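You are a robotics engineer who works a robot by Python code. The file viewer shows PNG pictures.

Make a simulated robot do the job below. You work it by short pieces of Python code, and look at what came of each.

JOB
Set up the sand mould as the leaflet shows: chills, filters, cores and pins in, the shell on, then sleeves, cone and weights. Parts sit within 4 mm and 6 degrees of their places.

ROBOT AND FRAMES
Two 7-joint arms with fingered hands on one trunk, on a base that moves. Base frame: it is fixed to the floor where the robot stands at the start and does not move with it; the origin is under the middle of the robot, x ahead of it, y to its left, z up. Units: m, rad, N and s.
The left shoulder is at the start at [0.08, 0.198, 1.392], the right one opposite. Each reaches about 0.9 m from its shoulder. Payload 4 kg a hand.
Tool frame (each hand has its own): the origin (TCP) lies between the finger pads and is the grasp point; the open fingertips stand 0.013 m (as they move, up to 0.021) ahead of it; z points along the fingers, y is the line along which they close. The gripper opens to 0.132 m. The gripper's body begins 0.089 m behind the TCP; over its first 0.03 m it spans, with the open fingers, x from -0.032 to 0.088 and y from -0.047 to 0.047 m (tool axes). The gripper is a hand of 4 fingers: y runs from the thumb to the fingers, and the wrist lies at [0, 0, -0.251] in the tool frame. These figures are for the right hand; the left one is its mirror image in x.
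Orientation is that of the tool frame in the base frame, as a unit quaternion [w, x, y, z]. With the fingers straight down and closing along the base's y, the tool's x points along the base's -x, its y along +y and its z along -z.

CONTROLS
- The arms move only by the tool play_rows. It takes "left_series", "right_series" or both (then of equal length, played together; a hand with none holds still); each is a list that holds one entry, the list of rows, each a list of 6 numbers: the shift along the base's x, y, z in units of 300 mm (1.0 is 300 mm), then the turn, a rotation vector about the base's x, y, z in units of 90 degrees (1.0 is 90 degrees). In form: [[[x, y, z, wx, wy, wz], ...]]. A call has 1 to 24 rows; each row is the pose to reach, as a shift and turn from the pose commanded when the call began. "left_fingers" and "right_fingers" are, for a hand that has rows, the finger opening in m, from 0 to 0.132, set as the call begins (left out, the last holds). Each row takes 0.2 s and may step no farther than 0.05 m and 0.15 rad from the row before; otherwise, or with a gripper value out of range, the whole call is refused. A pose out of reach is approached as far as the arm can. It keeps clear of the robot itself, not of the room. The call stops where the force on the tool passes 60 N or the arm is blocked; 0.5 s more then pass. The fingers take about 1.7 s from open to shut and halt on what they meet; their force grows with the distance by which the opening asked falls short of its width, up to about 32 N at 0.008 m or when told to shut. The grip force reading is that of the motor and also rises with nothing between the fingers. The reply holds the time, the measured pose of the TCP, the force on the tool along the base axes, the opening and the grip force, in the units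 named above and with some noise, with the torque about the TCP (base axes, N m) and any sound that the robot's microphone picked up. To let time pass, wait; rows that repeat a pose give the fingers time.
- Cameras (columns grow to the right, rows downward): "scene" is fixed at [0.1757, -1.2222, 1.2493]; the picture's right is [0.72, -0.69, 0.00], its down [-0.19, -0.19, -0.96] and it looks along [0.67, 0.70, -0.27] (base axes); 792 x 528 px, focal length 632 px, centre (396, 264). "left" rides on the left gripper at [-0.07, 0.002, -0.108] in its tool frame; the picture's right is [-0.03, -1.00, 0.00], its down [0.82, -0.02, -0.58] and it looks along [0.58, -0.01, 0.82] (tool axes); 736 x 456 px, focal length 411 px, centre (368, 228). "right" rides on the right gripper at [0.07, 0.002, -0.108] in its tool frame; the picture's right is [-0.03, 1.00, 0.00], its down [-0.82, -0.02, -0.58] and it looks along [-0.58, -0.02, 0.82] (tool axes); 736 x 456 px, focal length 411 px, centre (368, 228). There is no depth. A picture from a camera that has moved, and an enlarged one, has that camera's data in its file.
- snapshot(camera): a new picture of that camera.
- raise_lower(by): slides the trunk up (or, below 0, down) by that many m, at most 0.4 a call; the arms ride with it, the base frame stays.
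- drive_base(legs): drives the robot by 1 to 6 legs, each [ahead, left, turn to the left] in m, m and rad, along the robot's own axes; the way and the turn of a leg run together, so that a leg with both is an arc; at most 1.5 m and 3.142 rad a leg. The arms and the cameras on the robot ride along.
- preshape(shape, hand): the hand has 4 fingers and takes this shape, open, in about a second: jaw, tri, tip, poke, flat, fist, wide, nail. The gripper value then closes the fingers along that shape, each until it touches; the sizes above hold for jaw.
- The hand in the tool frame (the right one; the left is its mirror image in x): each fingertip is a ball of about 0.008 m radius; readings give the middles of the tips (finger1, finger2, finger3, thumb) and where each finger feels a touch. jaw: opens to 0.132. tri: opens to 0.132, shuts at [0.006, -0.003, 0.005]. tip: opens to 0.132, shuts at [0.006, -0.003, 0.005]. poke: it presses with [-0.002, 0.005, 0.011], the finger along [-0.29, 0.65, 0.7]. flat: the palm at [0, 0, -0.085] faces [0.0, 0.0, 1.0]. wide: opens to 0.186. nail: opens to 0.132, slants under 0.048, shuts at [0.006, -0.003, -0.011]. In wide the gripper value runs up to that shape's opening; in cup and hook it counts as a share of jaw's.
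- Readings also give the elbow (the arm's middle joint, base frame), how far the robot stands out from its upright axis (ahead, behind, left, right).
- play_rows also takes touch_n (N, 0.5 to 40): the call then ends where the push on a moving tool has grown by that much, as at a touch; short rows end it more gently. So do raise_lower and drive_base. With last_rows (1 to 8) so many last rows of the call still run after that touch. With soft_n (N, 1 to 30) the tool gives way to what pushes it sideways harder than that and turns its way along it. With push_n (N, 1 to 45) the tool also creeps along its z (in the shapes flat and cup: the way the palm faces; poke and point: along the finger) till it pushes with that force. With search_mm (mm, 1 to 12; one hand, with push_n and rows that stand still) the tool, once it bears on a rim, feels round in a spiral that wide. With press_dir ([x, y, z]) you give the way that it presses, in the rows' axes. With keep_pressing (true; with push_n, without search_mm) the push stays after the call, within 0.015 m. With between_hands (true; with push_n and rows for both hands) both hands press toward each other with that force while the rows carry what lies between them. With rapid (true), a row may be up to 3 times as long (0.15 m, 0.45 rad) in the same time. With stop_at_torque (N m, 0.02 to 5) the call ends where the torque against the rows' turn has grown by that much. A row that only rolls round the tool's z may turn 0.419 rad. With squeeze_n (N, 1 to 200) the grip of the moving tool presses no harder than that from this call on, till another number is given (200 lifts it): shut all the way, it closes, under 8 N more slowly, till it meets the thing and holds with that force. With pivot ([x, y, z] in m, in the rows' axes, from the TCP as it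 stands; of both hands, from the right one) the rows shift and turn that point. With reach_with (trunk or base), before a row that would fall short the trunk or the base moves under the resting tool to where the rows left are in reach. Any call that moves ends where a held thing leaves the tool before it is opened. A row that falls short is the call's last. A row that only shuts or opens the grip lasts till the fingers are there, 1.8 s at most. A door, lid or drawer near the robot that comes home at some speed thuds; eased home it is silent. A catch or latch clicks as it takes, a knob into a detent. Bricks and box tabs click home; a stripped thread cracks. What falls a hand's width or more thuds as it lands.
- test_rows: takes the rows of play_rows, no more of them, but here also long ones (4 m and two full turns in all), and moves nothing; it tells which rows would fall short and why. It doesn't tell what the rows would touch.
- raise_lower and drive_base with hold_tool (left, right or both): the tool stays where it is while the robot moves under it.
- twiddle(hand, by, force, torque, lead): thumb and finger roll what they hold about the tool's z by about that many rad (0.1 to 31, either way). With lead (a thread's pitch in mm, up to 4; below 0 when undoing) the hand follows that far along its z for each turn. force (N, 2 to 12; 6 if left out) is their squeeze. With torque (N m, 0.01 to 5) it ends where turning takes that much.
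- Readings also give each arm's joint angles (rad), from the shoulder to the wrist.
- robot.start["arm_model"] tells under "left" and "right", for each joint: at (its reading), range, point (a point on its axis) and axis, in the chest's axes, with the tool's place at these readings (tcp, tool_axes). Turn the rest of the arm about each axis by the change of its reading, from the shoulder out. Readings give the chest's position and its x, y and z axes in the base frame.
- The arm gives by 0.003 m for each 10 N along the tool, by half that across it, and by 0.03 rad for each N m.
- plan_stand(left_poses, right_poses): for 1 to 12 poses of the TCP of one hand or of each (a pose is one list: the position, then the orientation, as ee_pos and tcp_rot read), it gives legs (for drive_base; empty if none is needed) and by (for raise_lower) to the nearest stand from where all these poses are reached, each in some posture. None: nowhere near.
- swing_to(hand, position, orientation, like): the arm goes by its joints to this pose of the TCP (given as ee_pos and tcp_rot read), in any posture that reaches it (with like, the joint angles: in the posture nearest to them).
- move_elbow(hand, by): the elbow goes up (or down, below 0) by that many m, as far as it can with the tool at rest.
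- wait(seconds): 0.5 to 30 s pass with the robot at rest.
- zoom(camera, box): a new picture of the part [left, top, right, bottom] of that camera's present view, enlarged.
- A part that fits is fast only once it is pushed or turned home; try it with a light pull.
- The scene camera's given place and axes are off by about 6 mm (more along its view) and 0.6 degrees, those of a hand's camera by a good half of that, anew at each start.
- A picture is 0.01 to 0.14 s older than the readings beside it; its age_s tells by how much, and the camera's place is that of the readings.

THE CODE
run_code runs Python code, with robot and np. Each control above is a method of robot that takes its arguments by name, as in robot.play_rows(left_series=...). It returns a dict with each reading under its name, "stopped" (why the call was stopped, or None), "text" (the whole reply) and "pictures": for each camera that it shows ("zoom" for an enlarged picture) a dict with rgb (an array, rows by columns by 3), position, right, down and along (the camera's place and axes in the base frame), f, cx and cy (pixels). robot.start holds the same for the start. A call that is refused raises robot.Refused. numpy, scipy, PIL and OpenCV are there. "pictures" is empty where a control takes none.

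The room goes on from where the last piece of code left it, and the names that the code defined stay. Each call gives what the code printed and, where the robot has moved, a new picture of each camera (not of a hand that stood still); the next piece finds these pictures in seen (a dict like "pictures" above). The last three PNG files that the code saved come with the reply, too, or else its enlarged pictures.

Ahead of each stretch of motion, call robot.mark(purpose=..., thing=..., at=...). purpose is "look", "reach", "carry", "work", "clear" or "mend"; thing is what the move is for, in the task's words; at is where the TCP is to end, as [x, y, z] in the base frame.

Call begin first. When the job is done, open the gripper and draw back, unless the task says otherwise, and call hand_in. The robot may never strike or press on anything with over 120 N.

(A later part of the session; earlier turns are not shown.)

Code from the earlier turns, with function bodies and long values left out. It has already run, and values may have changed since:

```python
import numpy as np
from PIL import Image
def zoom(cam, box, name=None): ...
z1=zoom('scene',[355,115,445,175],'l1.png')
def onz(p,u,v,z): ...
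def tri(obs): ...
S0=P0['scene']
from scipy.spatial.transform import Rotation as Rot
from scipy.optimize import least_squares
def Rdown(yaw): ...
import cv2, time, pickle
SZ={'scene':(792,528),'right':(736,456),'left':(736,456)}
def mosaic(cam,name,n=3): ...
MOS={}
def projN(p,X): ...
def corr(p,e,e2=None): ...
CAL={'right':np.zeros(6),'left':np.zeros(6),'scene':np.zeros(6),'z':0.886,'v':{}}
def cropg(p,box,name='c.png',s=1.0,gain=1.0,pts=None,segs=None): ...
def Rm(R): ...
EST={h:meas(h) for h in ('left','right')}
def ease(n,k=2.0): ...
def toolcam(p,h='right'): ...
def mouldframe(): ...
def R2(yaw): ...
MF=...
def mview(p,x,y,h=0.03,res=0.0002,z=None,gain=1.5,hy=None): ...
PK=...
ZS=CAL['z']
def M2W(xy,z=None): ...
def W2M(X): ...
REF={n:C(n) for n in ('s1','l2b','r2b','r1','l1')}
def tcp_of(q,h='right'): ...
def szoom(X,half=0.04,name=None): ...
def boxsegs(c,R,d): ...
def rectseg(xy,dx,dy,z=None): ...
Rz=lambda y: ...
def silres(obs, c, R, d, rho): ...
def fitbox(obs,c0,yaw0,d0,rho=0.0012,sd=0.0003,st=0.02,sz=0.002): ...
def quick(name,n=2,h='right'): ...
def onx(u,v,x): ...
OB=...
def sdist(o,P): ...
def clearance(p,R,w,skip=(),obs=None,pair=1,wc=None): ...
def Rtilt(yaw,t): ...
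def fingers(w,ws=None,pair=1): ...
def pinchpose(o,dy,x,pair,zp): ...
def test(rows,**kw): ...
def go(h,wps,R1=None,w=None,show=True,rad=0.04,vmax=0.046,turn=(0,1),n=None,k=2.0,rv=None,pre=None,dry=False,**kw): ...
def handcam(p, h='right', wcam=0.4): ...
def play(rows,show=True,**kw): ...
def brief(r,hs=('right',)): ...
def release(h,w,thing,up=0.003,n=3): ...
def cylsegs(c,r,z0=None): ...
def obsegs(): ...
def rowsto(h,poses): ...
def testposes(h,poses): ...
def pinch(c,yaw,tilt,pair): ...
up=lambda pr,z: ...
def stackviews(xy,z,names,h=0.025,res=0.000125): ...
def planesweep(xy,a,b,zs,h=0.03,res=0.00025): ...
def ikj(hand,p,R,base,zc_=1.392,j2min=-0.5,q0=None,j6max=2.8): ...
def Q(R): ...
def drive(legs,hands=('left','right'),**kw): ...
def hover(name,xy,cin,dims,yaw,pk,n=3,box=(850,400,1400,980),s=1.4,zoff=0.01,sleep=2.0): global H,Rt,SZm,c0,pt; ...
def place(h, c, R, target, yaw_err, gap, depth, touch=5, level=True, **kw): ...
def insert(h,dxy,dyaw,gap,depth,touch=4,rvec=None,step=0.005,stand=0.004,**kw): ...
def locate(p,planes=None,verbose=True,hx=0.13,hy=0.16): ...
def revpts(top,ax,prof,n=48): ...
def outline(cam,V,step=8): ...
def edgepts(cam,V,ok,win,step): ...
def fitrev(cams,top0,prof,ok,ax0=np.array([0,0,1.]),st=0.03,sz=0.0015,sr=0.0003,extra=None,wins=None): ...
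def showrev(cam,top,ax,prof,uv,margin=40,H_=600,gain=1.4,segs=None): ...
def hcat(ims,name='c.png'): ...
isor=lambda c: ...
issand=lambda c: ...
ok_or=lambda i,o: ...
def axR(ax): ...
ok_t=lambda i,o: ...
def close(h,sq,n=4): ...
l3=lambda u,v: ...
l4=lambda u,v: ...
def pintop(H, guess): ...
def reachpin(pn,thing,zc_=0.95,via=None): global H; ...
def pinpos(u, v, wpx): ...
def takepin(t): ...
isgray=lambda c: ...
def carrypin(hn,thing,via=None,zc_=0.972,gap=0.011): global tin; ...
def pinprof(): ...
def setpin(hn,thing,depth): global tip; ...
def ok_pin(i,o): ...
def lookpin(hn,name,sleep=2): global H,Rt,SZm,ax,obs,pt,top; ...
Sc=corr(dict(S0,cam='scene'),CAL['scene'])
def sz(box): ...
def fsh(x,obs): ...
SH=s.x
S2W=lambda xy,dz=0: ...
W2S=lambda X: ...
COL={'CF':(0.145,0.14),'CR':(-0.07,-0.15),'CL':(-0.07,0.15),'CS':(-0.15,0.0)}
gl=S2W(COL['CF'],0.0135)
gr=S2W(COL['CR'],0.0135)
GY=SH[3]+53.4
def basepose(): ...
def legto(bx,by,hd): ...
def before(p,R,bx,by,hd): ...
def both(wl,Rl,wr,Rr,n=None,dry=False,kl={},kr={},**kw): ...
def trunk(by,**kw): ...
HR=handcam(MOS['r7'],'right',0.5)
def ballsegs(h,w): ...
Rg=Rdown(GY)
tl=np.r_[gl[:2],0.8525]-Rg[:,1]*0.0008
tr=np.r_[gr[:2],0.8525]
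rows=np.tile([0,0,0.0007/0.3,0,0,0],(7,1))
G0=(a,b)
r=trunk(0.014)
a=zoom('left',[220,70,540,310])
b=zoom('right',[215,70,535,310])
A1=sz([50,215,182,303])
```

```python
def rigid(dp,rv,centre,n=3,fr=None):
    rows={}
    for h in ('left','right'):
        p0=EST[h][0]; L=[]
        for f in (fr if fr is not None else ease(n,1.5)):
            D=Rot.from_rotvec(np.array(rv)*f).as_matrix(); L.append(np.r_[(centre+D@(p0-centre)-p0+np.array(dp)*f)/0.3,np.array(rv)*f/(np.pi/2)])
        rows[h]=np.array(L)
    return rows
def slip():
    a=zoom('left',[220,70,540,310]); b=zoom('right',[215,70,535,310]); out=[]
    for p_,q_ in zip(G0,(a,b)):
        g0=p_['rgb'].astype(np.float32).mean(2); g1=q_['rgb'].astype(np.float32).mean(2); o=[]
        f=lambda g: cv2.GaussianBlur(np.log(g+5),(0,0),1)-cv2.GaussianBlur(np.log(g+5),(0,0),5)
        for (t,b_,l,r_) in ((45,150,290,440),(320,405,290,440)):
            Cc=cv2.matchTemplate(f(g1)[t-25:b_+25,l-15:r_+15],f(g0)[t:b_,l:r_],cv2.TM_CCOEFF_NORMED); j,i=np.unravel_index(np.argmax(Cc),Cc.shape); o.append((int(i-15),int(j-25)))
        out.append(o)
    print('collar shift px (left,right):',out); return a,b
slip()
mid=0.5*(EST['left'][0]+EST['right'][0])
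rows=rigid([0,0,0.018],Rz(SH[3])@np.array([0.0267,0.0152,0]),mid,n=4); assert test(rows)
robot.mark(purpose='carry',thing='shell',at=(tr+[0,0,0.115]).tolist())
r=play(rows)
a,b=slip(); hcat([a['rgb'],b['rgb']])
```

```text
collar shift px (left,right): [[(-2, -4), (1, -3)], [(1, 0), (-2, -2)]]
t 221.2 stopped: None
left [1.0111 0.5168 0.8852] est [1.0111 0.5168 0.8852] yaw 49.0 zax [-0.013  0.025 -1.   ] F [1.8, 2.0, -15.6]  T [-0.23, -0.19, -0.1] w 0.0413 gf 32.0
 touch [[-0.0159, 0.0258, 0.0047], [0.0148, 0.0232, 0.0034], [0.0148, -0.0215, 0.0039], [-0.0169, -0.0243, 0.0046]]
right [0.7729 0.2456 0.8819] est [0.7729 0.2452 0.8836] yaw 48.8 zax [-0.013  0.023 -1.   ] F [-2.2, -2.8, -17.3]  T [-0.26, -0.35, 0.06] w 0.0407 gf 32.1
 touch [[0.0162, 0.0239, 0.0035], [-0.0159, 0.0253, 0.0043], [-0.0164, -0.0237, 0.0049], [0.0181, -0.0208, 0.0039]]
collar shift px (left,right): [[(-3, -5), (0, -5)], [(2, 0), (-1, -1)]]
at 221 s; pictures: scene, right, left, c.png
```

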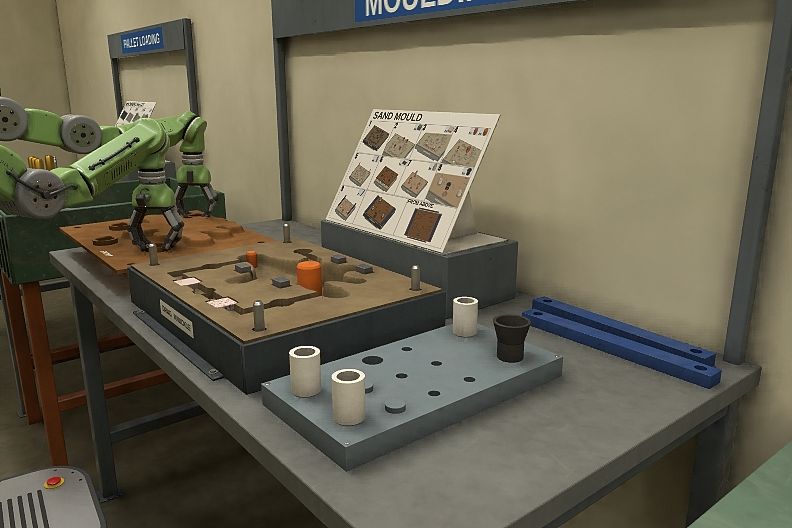

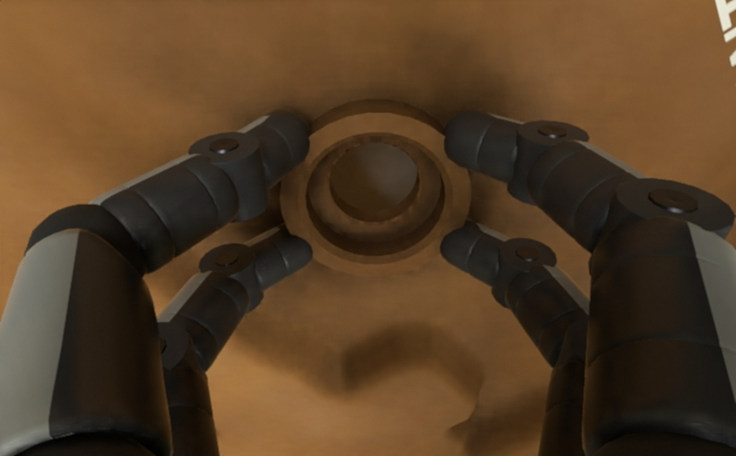

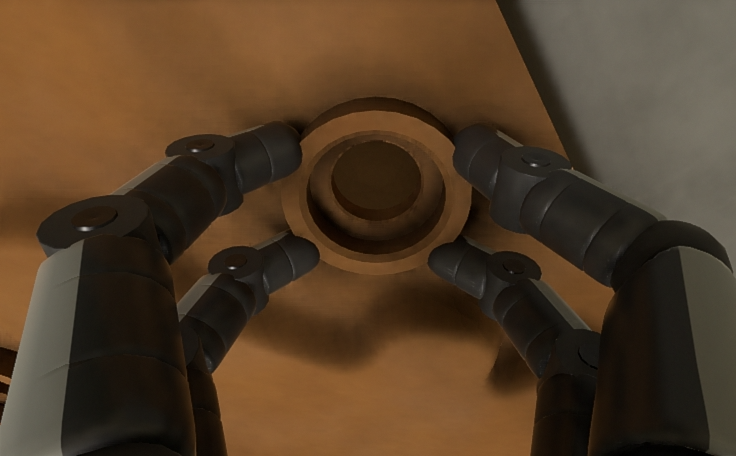

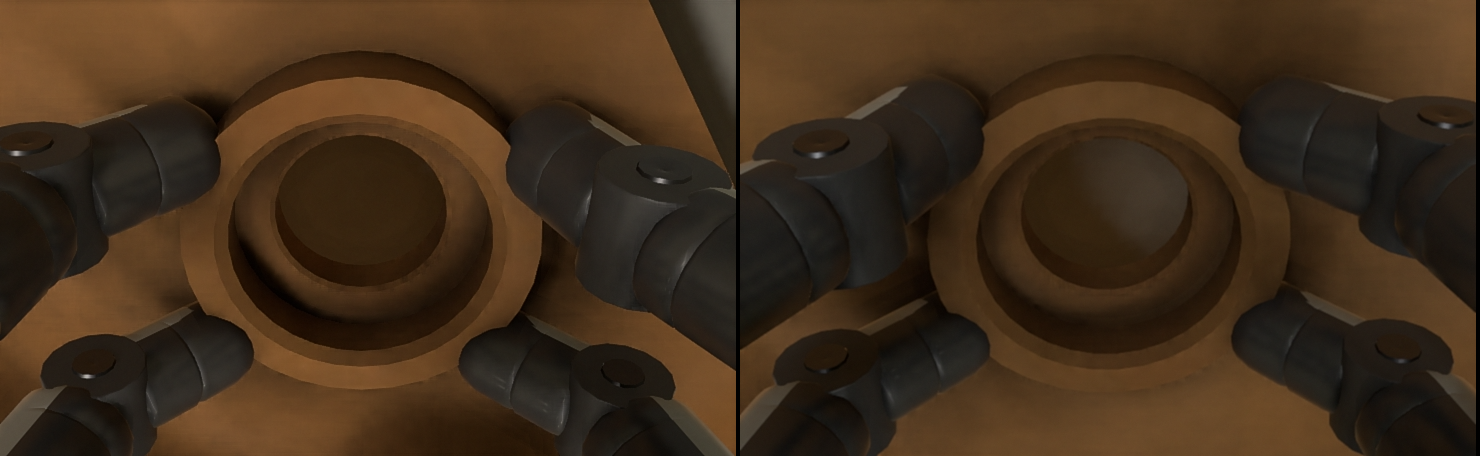

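```python
r=trunk(0.092)
time.sleep(1.5)
slip()
A1=sz([40,170,300,300]); 
mid=0.5*(EST['left'][0]+EST['right'][0])
def shellsegs(c,R,holes=True):
    S=boxsegs(c-R[:,2]*0.0045,R,(0.4,0.54,0.009))
    a=np.linspace(0,2*np.pi,25)
    if holes:
        for k in ('pNR','pNL','pFR','pFL'): S.append(c+(np.c_[PK[k][0]+0.0097*np.cos(a),PK[k][1]+0.0097*np.sin(a),0*a])@R.T)
    return S
c_sh=SH[:3]+[0.002,0.001,mid[2]-0.8533-0.0005]
cropg(A1,[0,0,792,528],'c.png',1.6,1.4,segs=shellsegs(c_sh,Rz(SH[3])));
```

```text
t 222.9 stopped: None
left [1.0121 0.5167 0.9758] est [1.0121 0.5167 0.9758] yaw 48.9 zax [-0.012  0.027 -1.   ] F [1.6, 1.3, -15.0]  T [-0.27, -0.23, -0.01] w 0.0415 gf 32.1
 touch [[-0.016, 0.0256, 0.0053], [0.0154, 0.0234, 0.0042], [0.0143, -0.022, 0.0042], [-0.0173, -0.0242, 0.0045]]
right [0.7737 0.2459 0.9736] est [0.7737 0.2459 0.9736] yaw 48.8 zax [-0.013  0.023 -1.   ] F [-1.8, -1.5, -17.0]  T [-0.2, -0.33, 0.01] w 0.0407 gf 31.9
 touch [[0.0169, 0.0235, 0.0038], [-0.016, 0.0252, 0.0054], [-0.0167, -0.0243, 0.0054], [0.0175, -0.0211, 0.003]]
[0.3541, 0.3294, 1.4176]
collar shift px (left,right): [[(-3, -5), (0, -5)], [(2, 0), (-1, -1)]]
at 223 s; pictures: scene, right, left, c.png
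```

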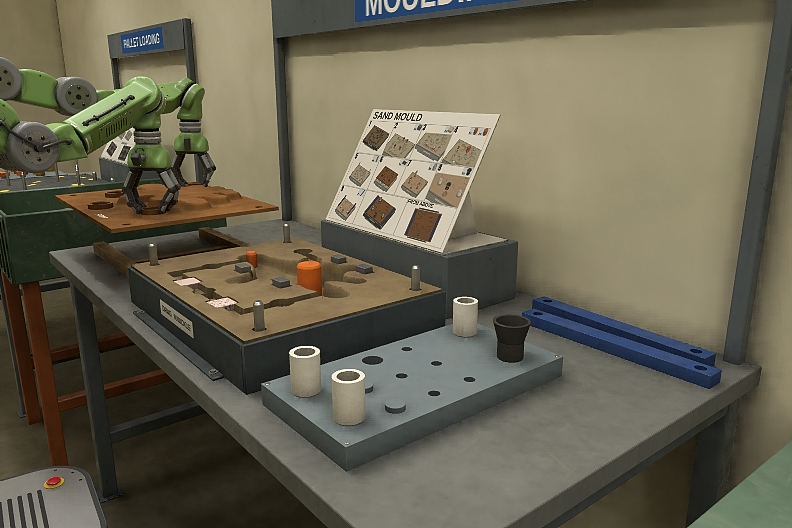

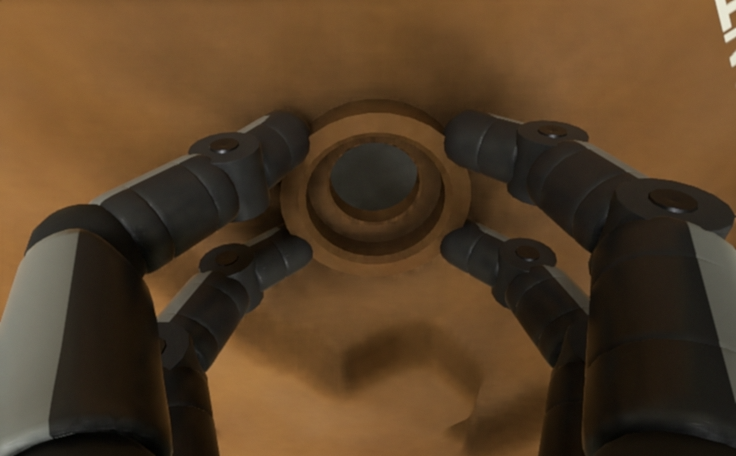

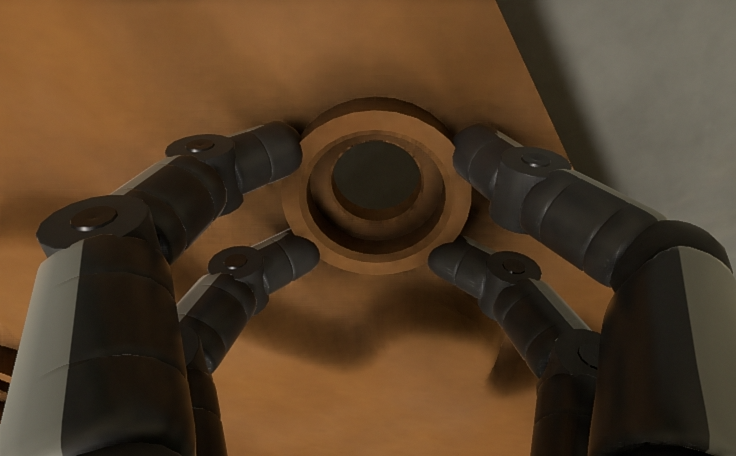

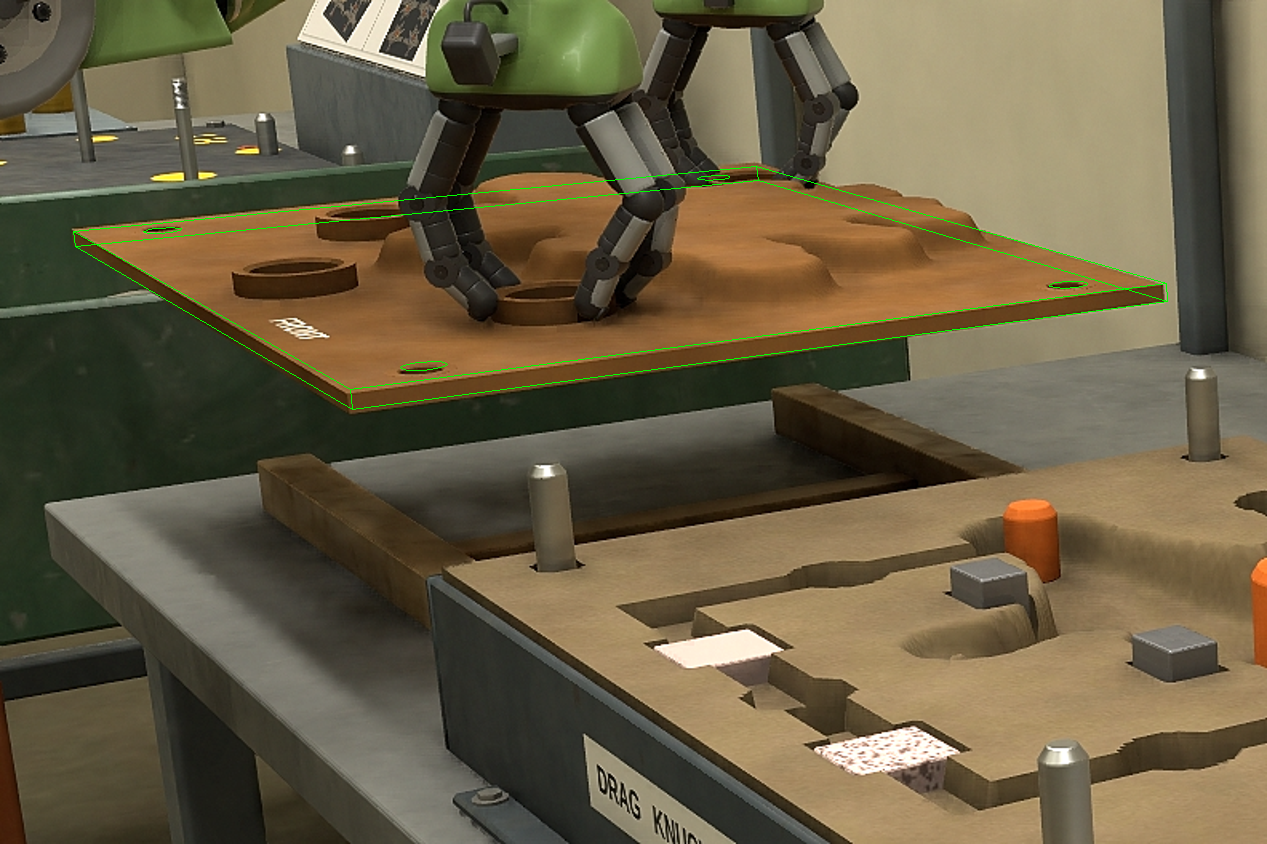

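```python
Zl=corr(dict(z1,cam='scene'),CAL['scene']); R2b=REF['r2b']
X,e=tri([(Sc,444.5,257),(R2b,452*3,407*3)]); print('stand corner',X,e,W2M(X))
X2,e=tri([(Sc,440,251),(R2b,468*3,414*3)]); print('leaflet corner',X2,e,W2M(X2))
print('left',W2M(onz(Sc,321,222,X[2])),W2M(onz(Sc,326,220,X2[2])))
```

```text
stand corner [ 1.0514 -0.4387  0.9319] [0.0011, 0.0011] [ 0.2452 -0.2277]
leaflet corner [ 1.0507 -0.4263  0.9407] [0.0002, 0.0002] [ 0.2434 -0.2154]
left [0.2351 0.2029] [0.2347 0.1793]
at 223 s; pictures: none, as the robot has not moved
```

```python
b_,h0=basepose(); D=M2W((0,0))-c_sh; leg=legto(b_[0]+D[0],b_[1]+D[1],h0); print(leg)
off=c_sh-mid
robot.mark(purpose='carry',thing='shell',at=M2W(COL['CR'],0.974).tolist())
r=drive([leg])
time.sleep(3)
slip()
mosaic('scene','s2',4); S2=corr(MOS['s2'],CAL['scene'])
mid=0.5*(EST['left'][0]+EST['right'][0]); c_sh=mid+off; print(W2M(c_sh),c_sh)
cropg(S2,[440,720,1840,1400],'c.png',1.1,1.4,segs=shellsegs(c_sh,Rz(SH[3])));
```

```text
[0.0696825626500062, -0.5774620219240366, 0.0]
t 226.9 stopped: None
left [ 0.9793 -0.0902  0.9767] est [ 0.9793 -0.0902  0.9767] yaw 47.2 zax [-0.015  0.029 -0.999] F [2.0, 1.9, -15.8]  T [-0.19, -0.22, 0.0] w 0.0415 gf 31.8
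 touch [[-0.0164, 0.0261, 0.0053], [0.0152, 0.0232, 0.004], [0.0154, -0.0225, 0.0044], [-0.0169, -0.0236, 0.0049]]
right [ 0.733  -0.3548  0.9738] est [ 0.733  -0.3548  0.9738] yaw 47.3 zax [-0.016  0.026 -1.   ] F [-2.8, -2.5, -16.6]  T [-0.16, -0.33, 0.03] w 0.0407 gf 32.1
 touch [[0.0161, 0.0239, 0.0038], [-0.0165, 0.025, 0.0049], [-0.0165, -0.024, 0.005], [0.0167, -0.0203, 0.0034]]
[0.3068, -0.2591, -0.202] [0.318, -0.2598, 1.4193]
collar shift px (left,right): [[(-3, -6), (1, -5)], [(2, 0), (-2, -2)]]
[-0.0057 -0.0234] [ 0.818  -0.2146  0.9612]
at 227 s; pictures: scene, right, left, c.png
```

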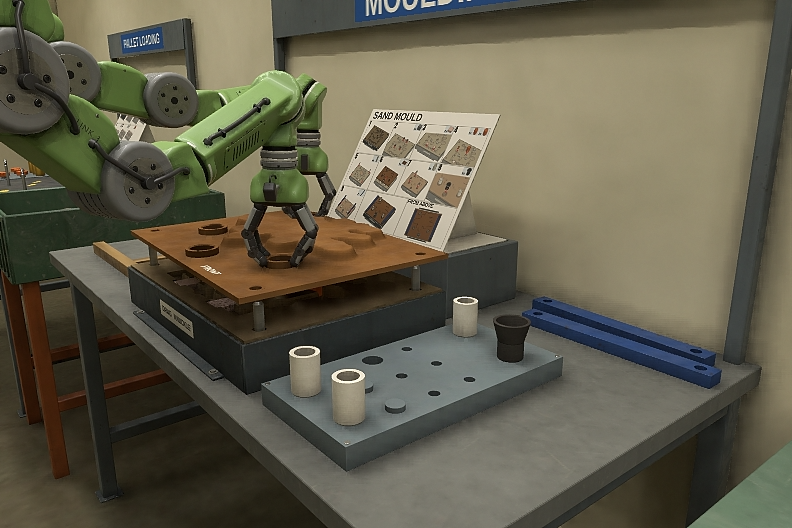

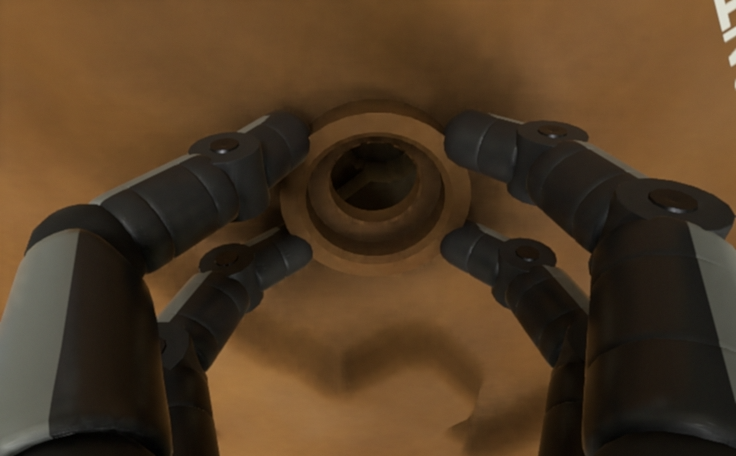

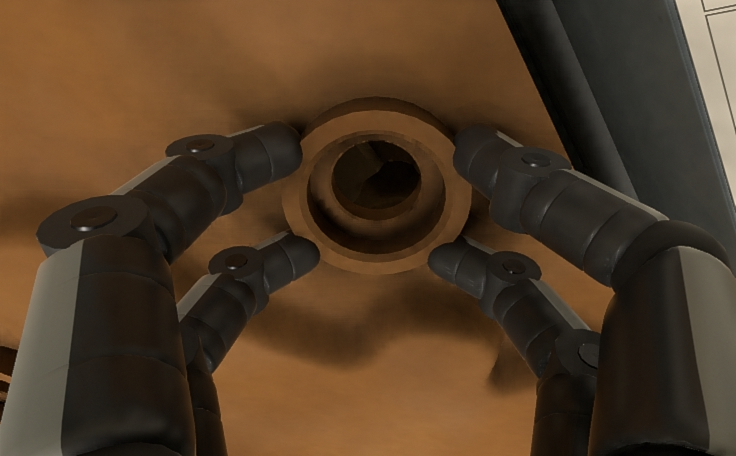

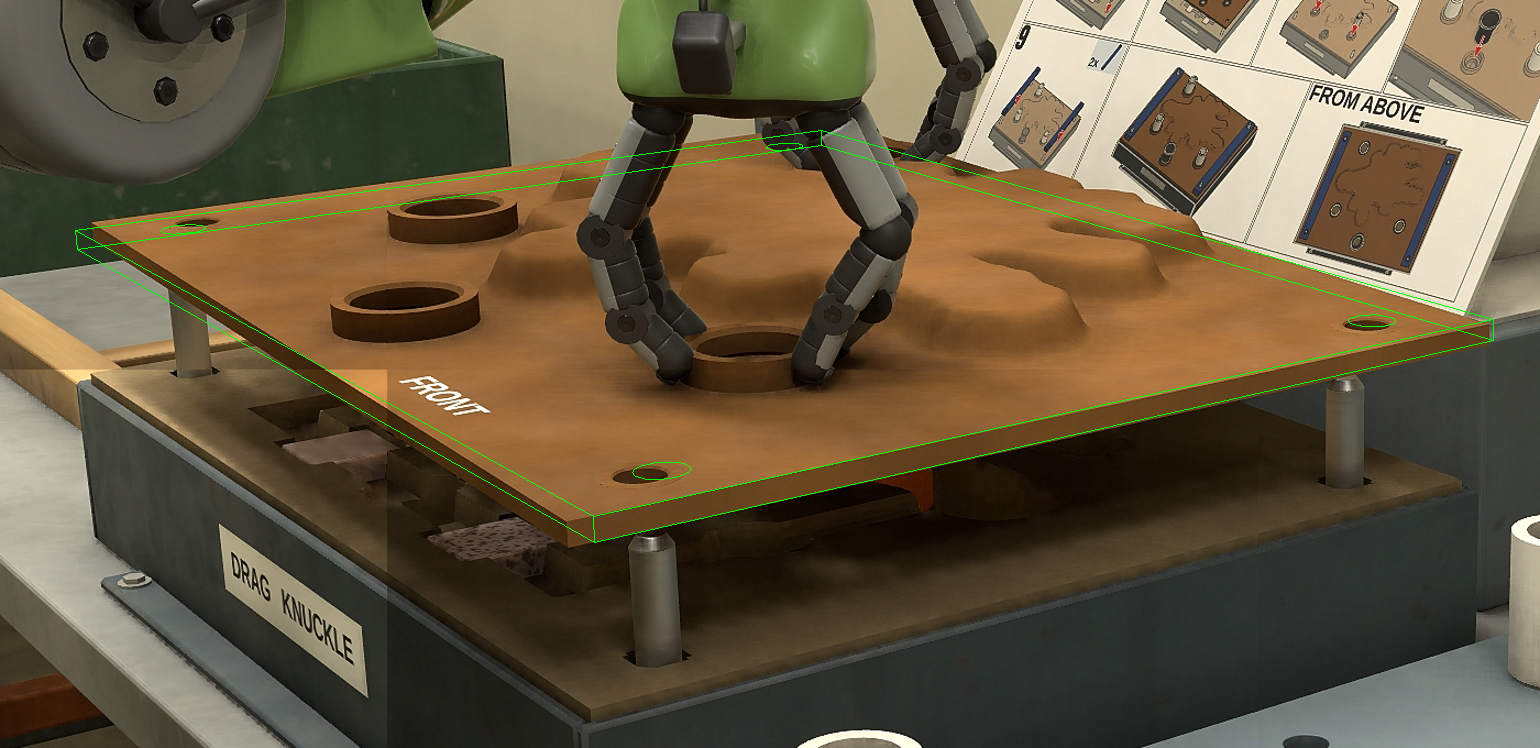

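```python
TH=0.009
def shellcurves(TH):
    Cv=[]; L=lambda a,b,n: np.linspace(a,b,n)
    Cv.append(L([-0.2,0.265,0],[-0.2,-0.265,0],50)); Cv.append(L([-0.195,-0.27,0],[0.195,-0.27,0],40))
    Cv.append(L([-0.2,0.265,-TH],[-0.2,-0.265,-TH],50)); Cv.append(L([-0.195,-0.27,-TH],[0.195,-0.27,-TH],40))
    Cv.append(L([-0.195,0.27,0],[0.0,0.27,0],25)); Cv.append(L([0.2,-0.265,0],[0.2,-0.12,0],20))
    for x,y in ((-0.2,0.27),(-0.2,-0.27),(0.2,-0.27)): Cv.append(L([x,y,-0.0015],[x,y,-TH+0.0015],8))
    a=np.linspace(0,2*np.pi,20)
    for k in ('pNR','pNL','pFR'): Cv.append(np.c_[PK[k][0]+0.0097*np.cos(a),PK[k][1]+0.0097*np.sin(a),0*a])
    return Cv
def poseof(x): return x[:3],Rot.from_rotvec([x[4],x[5],0]).as_matrix()@Rz(np.degrees(x[3]))
def fitshell(cam,x,prior=None,wins=(6,3,2)):
    img=cv2.GaussianBlur(np.log(cam['rgb'].astype(np.float32)+8),(0,0),0.8); x=np.r_[x[:6],TH]; x00=x.copy()
    for win in wins:
        c,R=poseof(x); obs=[]
        for ci,cv_ in enumerate(shellcurves(x[6])):
            uv=projN(cam,c+cv_@R.T); T_=np.gradient(uv,axis=0); T_/=np.linalg.norm(T_,axis=1)[:,None]; N=np.c_[T_[:,1],-T_[:,0]]
            t=np.arange(-win-1,win+1.01,0.25); G=(uv[:,None]+t[None,:,None]*N[:,None]-0.5).astype(np.float32)
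            pr=cv2.remap(img,G[...,0],G[...,1],cv2.INTER_LINEAR); d=np.linalg.norm(pr[:,4:]-pr[:,:-4],axis=2); k=d.argmax(1)
            good=(d.max(1)>0.06)&(k>0)&(k<d.shape[1]-1); obs.append((ci,good,(uv+t[k+2][:,None]*N),N))
        def f(x):
            c,R=poseof(x); Cv=shellcurves(x[6])
            out=[(((projN(cam,c+Cv[ci]@R.T)-Q_)*N).sum(1))[g]/0.6 for ci,g,Q_,N in obs]
            return np.concatenate(out+[(x[:3]-x00[:3])/0.01])
        s=least_squares(f,x,x_scale=0.001,loss='cauchy'); x=s.x
    sd=np.sqrt(np.diag(np.linalg.inv(s.jac.T@s.jac)))
    c,R=poseof(x); print('shell',W2M(c),'top over sand %.4f'%(c[2]-ZS),'yaw err %.2f'%(np.degrees(x[3])-MF[1]),'tilt',x[4:6],'th %.4f'%x[6],'sd',(sd*1000).round(1),'med',np.median(np.abs(s.fun)).round(2))
    for k in ('pNR','pNL','pFR','pFL'):
        X=c+R@np.array([*PK[k],-x[6]]); print('  ',k,((W2M(X)-PK[k])*1000).round(1),'underside over sand %.1f'%((X[2]-ZS)*1000))
    return x
lab=[((92,222),(-0.2,0.27,0)),((568,519),(-0.2,-0.27,0)),((569,547),(-0.2,-0.27,-TH)),((1488,322),(0.2,-0.27,0)),((1488,341),(0.2,-0.27,-TH)),((196,222),(-0.16,0.24,0)),((641,475),(-0.16,-0.24,0)),((1366,323),(0.16,-0.24,0))]
f=lambda x: np.concatenate([projN(S2,poseof(x)[0]+poseof(x)[1]@np.array(P))-(np.array(uv)/1.1+[440,720]) for uv,P in lab])
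s=least_squares(f,np.r_[c_sh,np.radians(-6.3),0,0],x_scale=0.001); print(s.x,s.fun.round(1))
xs=fitshell(S2,s.x,wins=(3,2,2)); c,R=poseof(xs)
print('collars vs TCPs',c+R@np.array([*COL['CF'],0.0145])-EST['left'][0],c+R@np.array([*COL['CR'],0.0145])-EST['right'][0])
cropg(S2,[440,820,1840,1300],'c.png',1.1,1.4,segs=shellsegs(c,R));
```

```text
[ 0.8208 -0.2113  0.9619 -0.1077  0.0059 -0.0085] [-0.9  0.3 -0.5  1.3  0.5 -0.3  0.2 -0.5 -0.2  1.5  1.  -0.2  0.  -1.2 -0.2 -0.9]
shell [-0.0038 -0.0215] top over sand 0.0762 yaw err -1.58 tilt [ 0.0062 -0.0067] th 0.0090 sd [0.1 0.2 0.1 0.2 0.1 0.2 0.1] med 0.4
   pNR [-10.3 -17. ] underside over sand 64.7
   pNL [  2.9 -17.2] underside over sand 68.0
   pFR [-10.4 -25.8] underside over sand 66.6
   pFL [  2.8 -26. ] underside over sand 69.9
collars vs TCPs [0.     0.0006 0.0013] [0.001  0.0004 0.0009]
at 227 s; pictures: c.png
```

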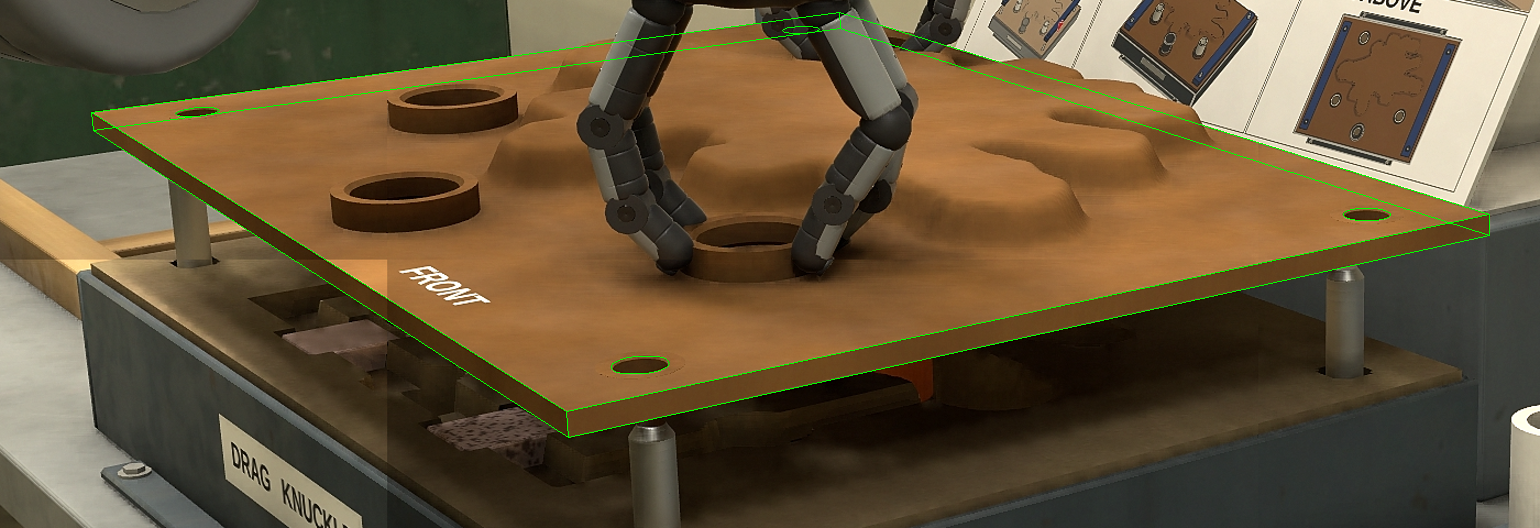

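```python
def shellmove(xs,ztop,fr):
    c,R=poseof(xs); rv=Rot.from_matrix(Rz(MF[1])@R.T).as_rotvec()
    return rigid(M2W((0,0),ztop)-c,rv,c,fr=fr)
def scenepatch(name):
    W,H_=SZ['scene']; n=4; base=S0; out=np.zeros((H_*n,W*n,3),np.uint8)
    for (l,t) in ((110,195),(110,250),(290,195),(290,250)):
        p=zoom('scene',[l,t,l+198,t+132]); s=base['f']*n/p['f']
        M=np.array([[s,0,base['cx']*n-s*p['cx']-0.5+0.5*s],[0,s,base['cy']*n-s*p['cy']-0.5+0.5*s]])
        w=cv2.warpAffine(p['rgb'],M,(W*n,H_*n),flags=cv2.INTER_LINEAR,borderMode=cv2.BORDER_REPLICATE)
        if t==195: out[t*n:(t+132)*n,l*n:(l+198)*n]=w[t*n:(t+132)*n,l*n:(l+198)*n]
        else: out[(t+75)*n:(t+132)*n,l*n:(l+198)*n]=w[(t+75)*n:(t+132)*n,l*n:(l+198)*n]
    return dict(S2,rgb=out,name=name)
ztop=ZS+0.052+TH
rows=shellmove(xs,ztop,ease(6,2.0)); assert test(rows)
robot.mark(purpose='carry',thing='shell',at=M2W(COL['CR'],ztop+0.0135).tolist())
r=play(rows)
time.sleep(2); slip()
S3=scenepatch('s3'); xs=fitshell(S3,np.r_[M2W((0,0),ztop),np.radians(MF[1]),0,0],wins=(8,4,2,2)); c,R=poseof(xs)
cropg(S3,[440,820,1840,1400],'c.png',1.1,1.4,segs=shellsegs(c,R));
```

```text
t 229.4 stopped: None
left [ 0.9788 -0.0659  0.962 ] est [ 0.9807 -0.065   0.9604] yaw 48.7 zax [-0.016  0.026 -1.   ] F [0.4, -0.2, -15.5]  T [-0.26, -0.24, 0.08] w 0.0413 gf 32.3
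 touch [[-0.016, 0.0261, 0.0048], [0.0154, 0.0227, 0.0041], [0.0156, -0.0215, 0.0036], [-0.0172, -0.0235, 0.005]]
right [ 0.7409 -0.3363  0.963 ] est [ 0.7421 -0.336   0.9609] yaw 48.9 zax [-0.022  0.019 -1.   ] F [-0.4, 0.0, -16.1]  T [-0.14, -0.33, 0.07] w 0.0406 gf 31.7
 touch [[0.016, 0.0246, 0.0042], [-0.016, 0.0254, 0.0049], [-0.0167, -0.0245, 0.0053], [0.017, -0.0206, 0.0037]]
collar shift px (left,right): [[(-2, -5), (1, -5)], [(2, 1), (-2, -1)]]
shell [-0.0021 -0.0009] top over sand 0.0630 yaw err -0.08 tilt [ 0.0001 -0.0027] th 0.0090 sd [0.1 0.2 0.1 0.2 0.2 0.2 0. ] med 0.4
   pNR [-2.4 -0.7] underside over sand 53.5
   pNL [-1.7 -0.7] underside over sand 53.6
   pFR [-2.4 -1.2] underside over sand 54.4
   pFL [-1.7 -1.2] underside over sand 54.5
at 229 s; pictures: scene, right, left, c.png
```

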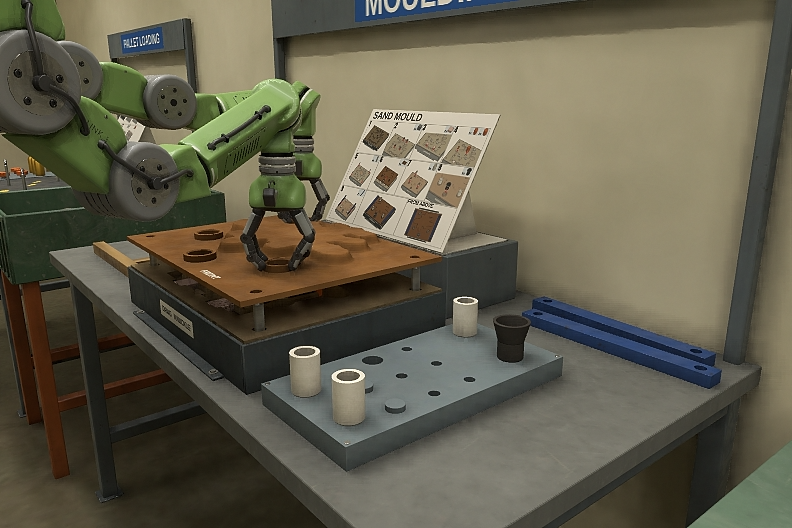

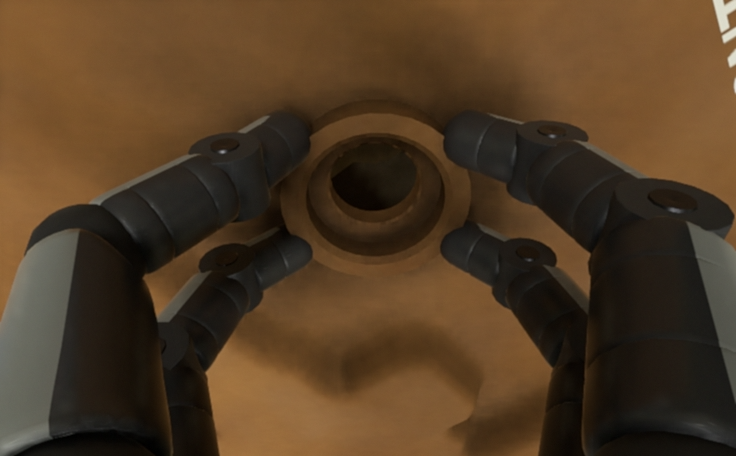

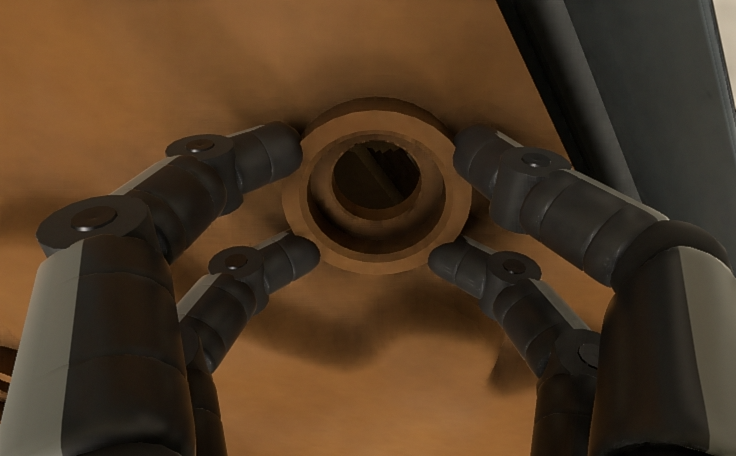

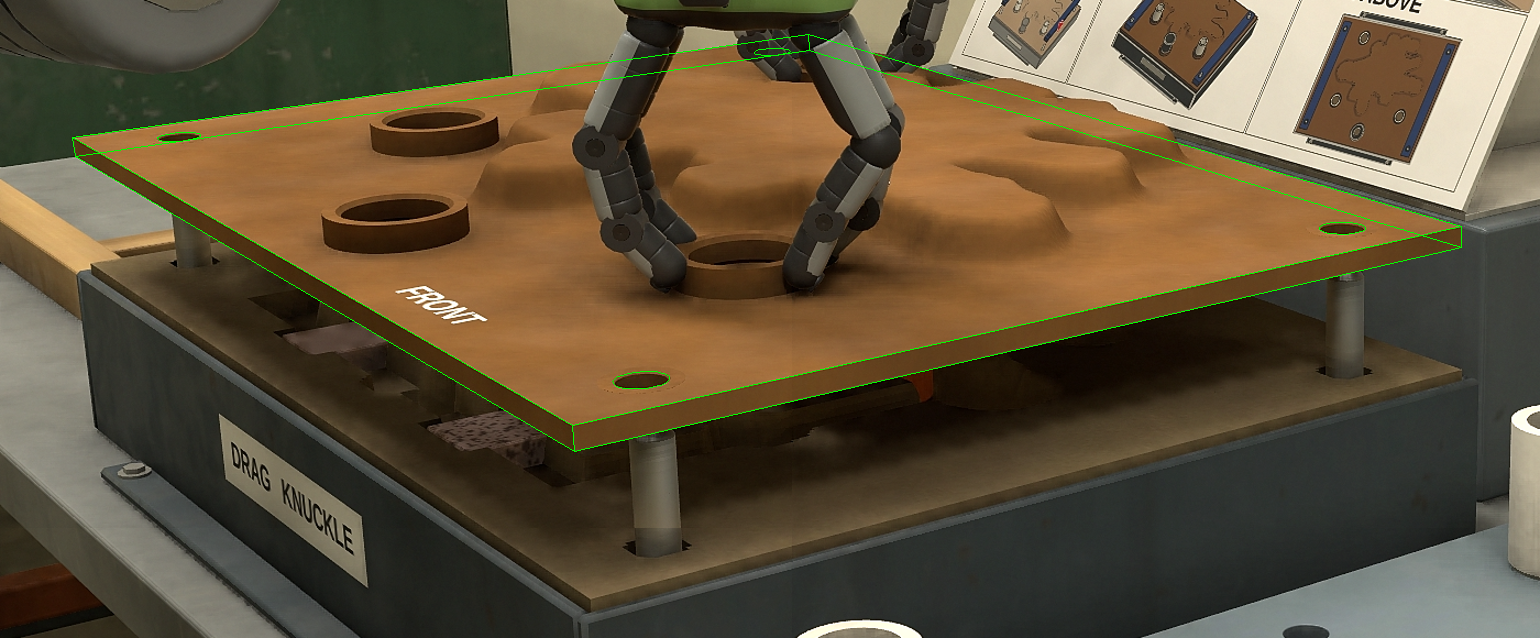

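```python
c,R=poseof(xs); rv=Rot.from_matrix(Rz(MF[1])@R.T).as_rotvec(); dxy=(M2W((0,0))-c)*[0.85,0.85,0]
zs=[0.002,0.005]+list(np.arange(0.009,0.058,0.005)); rows={}
for h in ('left','right'):
    p0=EST[h][0]; d_=c+Rot.from_rotvec(rv).apply(p0-c)-p0+dxy
    rows[h]=np.array([np.r_[(d_*(0.6 if i==0 else 1)-[0,0,z])/0.3,rv*(0.6 if i==0 else 1)/(np.pi/2)] for i,z in enumerate(zs)])
assert test(rows)
robot.mark(purpose='carry',thing='shell',at=M2W(COL['CR'],ZS+TH+0.0135).tolist())
z0=EST['right'][0][2]
r=play(rows,touch_n=9); dz=z0-EST['right'][0][2]; print('down',dz)
slip()
S3=scenepatch('s3'); xs=fitshell(S3,np.r_[M2W((0,0),c[2]-dz),np.radians(MF[1]),0,0],wins=(8,4,2,2)); c,R=poseof(xs)
cropg(S3,[440,820,1840,1400],'c.png',1.0,1.4);
```

```text
t 232.7 stopped: stopped in row 12 (right hand): the force on the tool changed by as much as was asked; the commanded pose now lies on the row's line, as far along as the tool got
left [ 0.9818 -0.064   0.9151] est [ 0.9818 -0.064   0.9151] yaw 48.7 zax [-0.026  0.028 -0.999] F [-0.3, -0.1, 1.2]  T [-0.08, 0.02, -0.01] w 0.0096 gf 32.0
right [ 0.7461 -0.3344  0.9153] est [ 0.7461 -0.3344  0.9153] yaw 48.8 zax [-0.027  0.025 -0.999] F [-1.2, -0.6, 2.5]  T [-0.05, 0.03, -0.01] w 0.0104 gf 31.5
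down 0.045616740515651344
collar shift px (left,right): [[(4, -25), (8, -15)], [(5, 15), (15, -21)]]
shell [0.0016 0.0015] top over sand 0.0173 yaw err -0.05 tilt [-0.0014 -0.0006] th 0.0091 sd [0.7 1.5 0.5 0.6 0.6 0.4 0.2] med 0.33
   pNR [1.4 1.6] underside over sand 8.5
   pNL [1.8 1.6] underside over sand 7.8
   pFR [1.4 1.4] underside over sand 8.7
   pFL [1.8 1.4] underside over sand 8.1
at 233 s; pictures: scene, right, left, c.png
```

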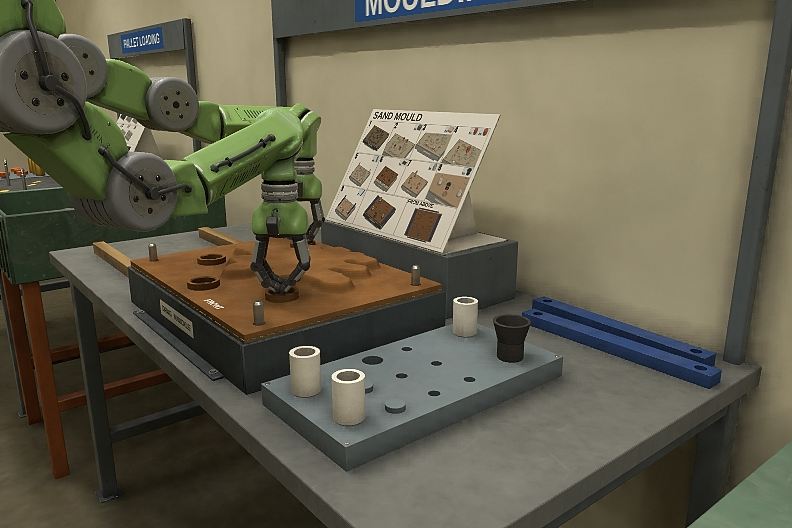

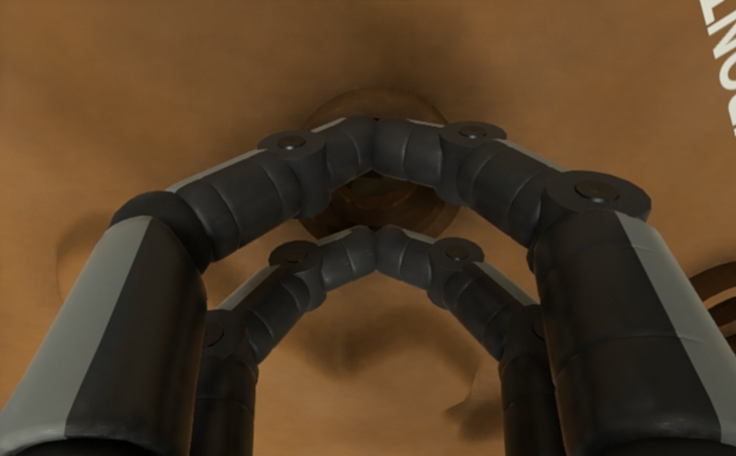

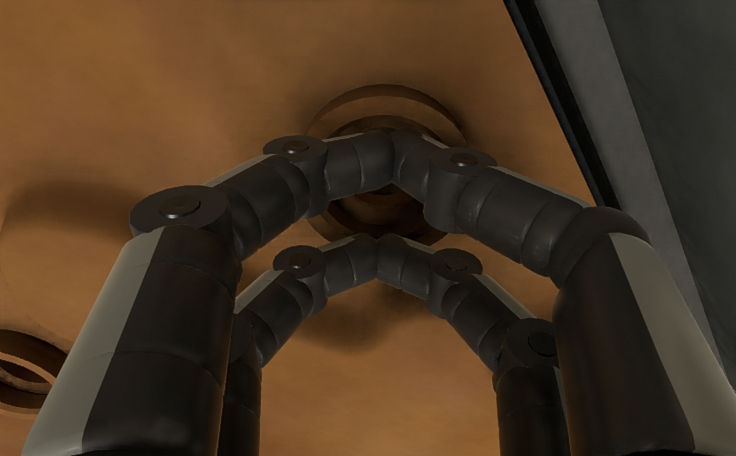

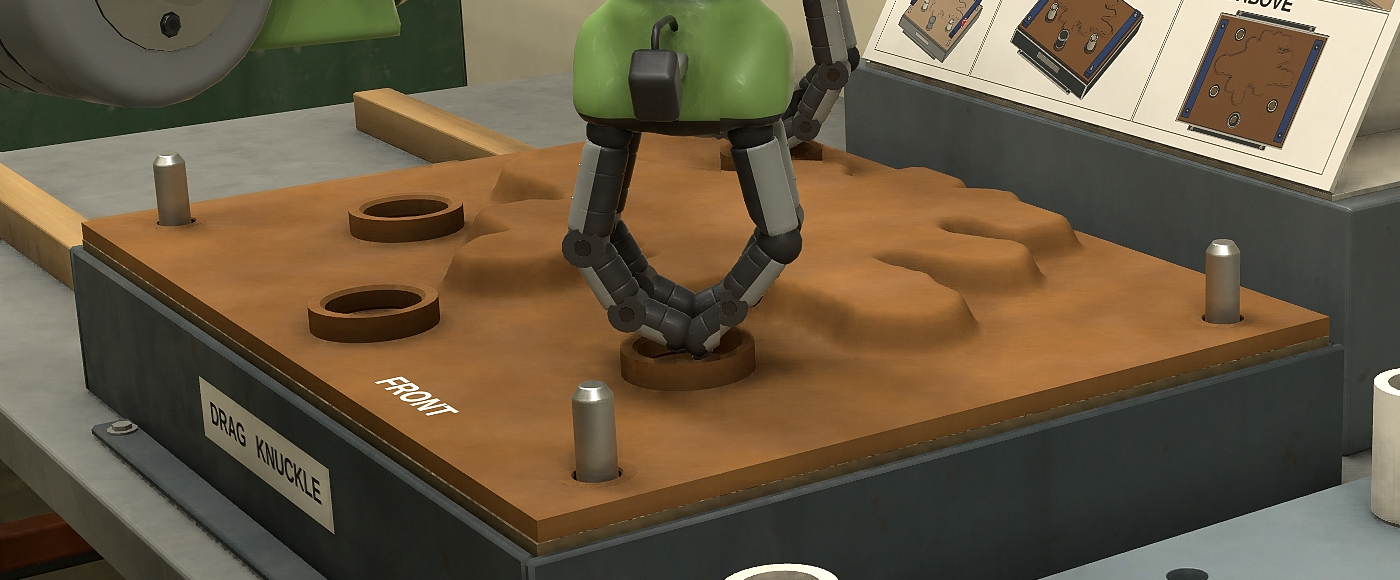

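```python
print([l for l in r['text'].split('\n') if 'sound' in l.lower() or 'heard' in l.lower() or 'stopped' in l.lower()])
S3=scenepatch('s3'); xs=fitshell(S3,np.r_[M2W((0,0),ZS+TH),np.radians(MF[1]),0,0],wins=(5,3,2)); c,R=poseof(xs)
ims=[]
for xy in ((-0.19,0.26),(-0.19,-0.26),(0.19,-0.26)):
    Z=szoom(M2W(xy,ZS+0.015)); ims.append(np.array(cropg(Z,[246,134,546,394],None,1.7,1.5)))
hcat(ims)
```

```text
["stopped in row 12 (right hand): the force on the tool changed by as much as was asked; the commanded pose now lies on the row's line, as far along as the tool got"]
shell [-0.     -0.0007] top over sand 0.0097 yaw err 0.03 tilt [ 0.0004 -0.    ] th 0.0089 sd [0.2 0.3 0.1 0.3 0.2 0.2 0.1] med 0.41
   pNR [ 0.1 -0.8] underside over sand 0.7
   pNL [-0.2 -0.8] underside over sand 0.9
   pFR [ 0.1 -0.6] underside over sand 0.7
   pFL [-0.2 -0.6] underside over sand 0.9
at 233 s; pictures: c.png
```

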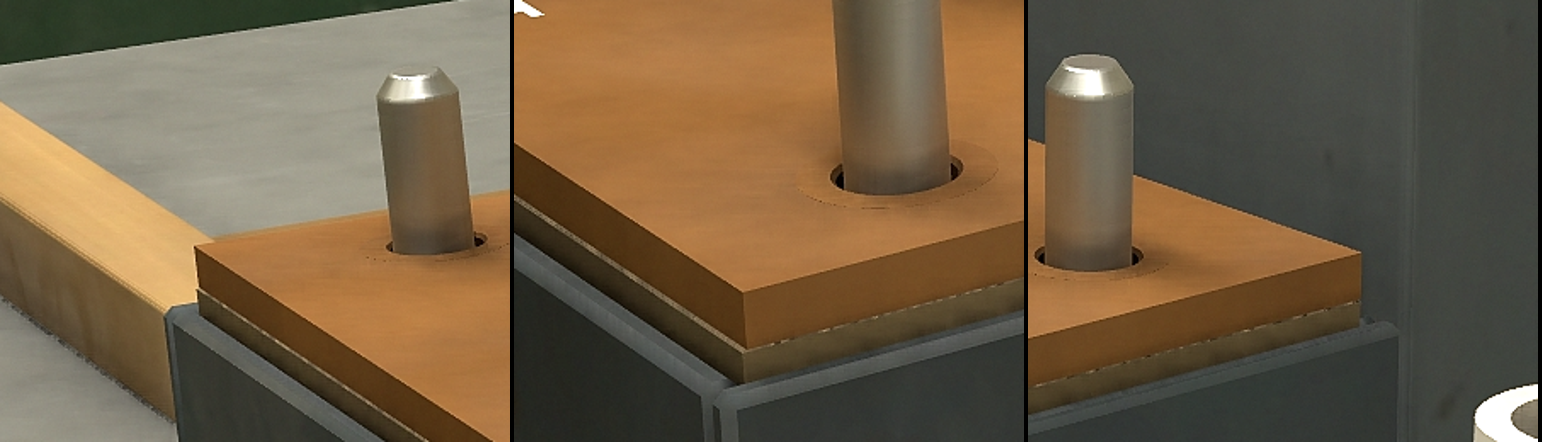

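```python
ZP=ZS+0.0097  # top of the shell's plate
def lean(c,yaw,tilt):
    R=Rdown(yaw)@Rot.from_euler('y',-tilt,degrees=True).as_matrix(); return np.array(c)-R@np.array([0,0,0.005]),R
jobs={'sl3':'CF','sl2':'CL','sl1':'CR','cone':'CS'}
for b in ((0.383,-0.123,-11.3),(0.39,-0.14,-11.3),(0.36,-0.15,-5),(0.35,-0.15,0),(0.40,-0.11,-11.3)):
  for zc_ in (1.40,1.42):
    bb=(b[0],b[1],np.radians(b[2])); S_=np.array(b[:2])+R2(b[2])@[0.0774,-0.196]; out={}
    for pn,hn in jobs.items():
        for nm,X in ((pn,OB[pn][1]-[0,0,0.014]),(pn+'u',np.r_[OB[pn][1][:2],0.985]),(hn,M2W(COL[hn],ZP+0.047)),(hn+'u',M2W(COL[hn],0.985))):
            az=np.degrees(np.arctan2(*(X[:2]-S_)[::-1])); e=ikj('right',*lean(X,az,12),bb,zc_)[1]
            if e>0.0008: out[nm]=round(e*1000)
    print(b,zc_,S_,out)
```

```text
(0.383, -0.123, -11.3) 1.4 [ 0.4205 -0.3304] {}
(0.383, -0.123, -11.3) 1.42 [ 0.4205 -0.3304] {}
(0.39, -0.14, -11.3) 1.4 [ 0.4275 -0.3474] {}
(0.39, -0.14, -11.3) 1.42 [ 0.4275 -0.3474] {}
(0.36, -0.15, -5) 1.4 [ 0.42  -0.352] {}
(0.36, -0.15, -5) 1.42 [ 0.42  -0.352] {}
(0.35, -0.15, 0) 1.4 [ 0.4274 -0.346 ] {}
(0.35, -0.15, 0) 1.42 [ 0.4274 -0.346 ] {}
(0.4, -0.11, -11.3) 1.4 [ 0.4375 -0.3174] {}
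(0.4, -0.11, -11.3) 1.42 [ 0.4375 -0.3174] {}
at 233 s; pictures: none, as the robot has not moved
```

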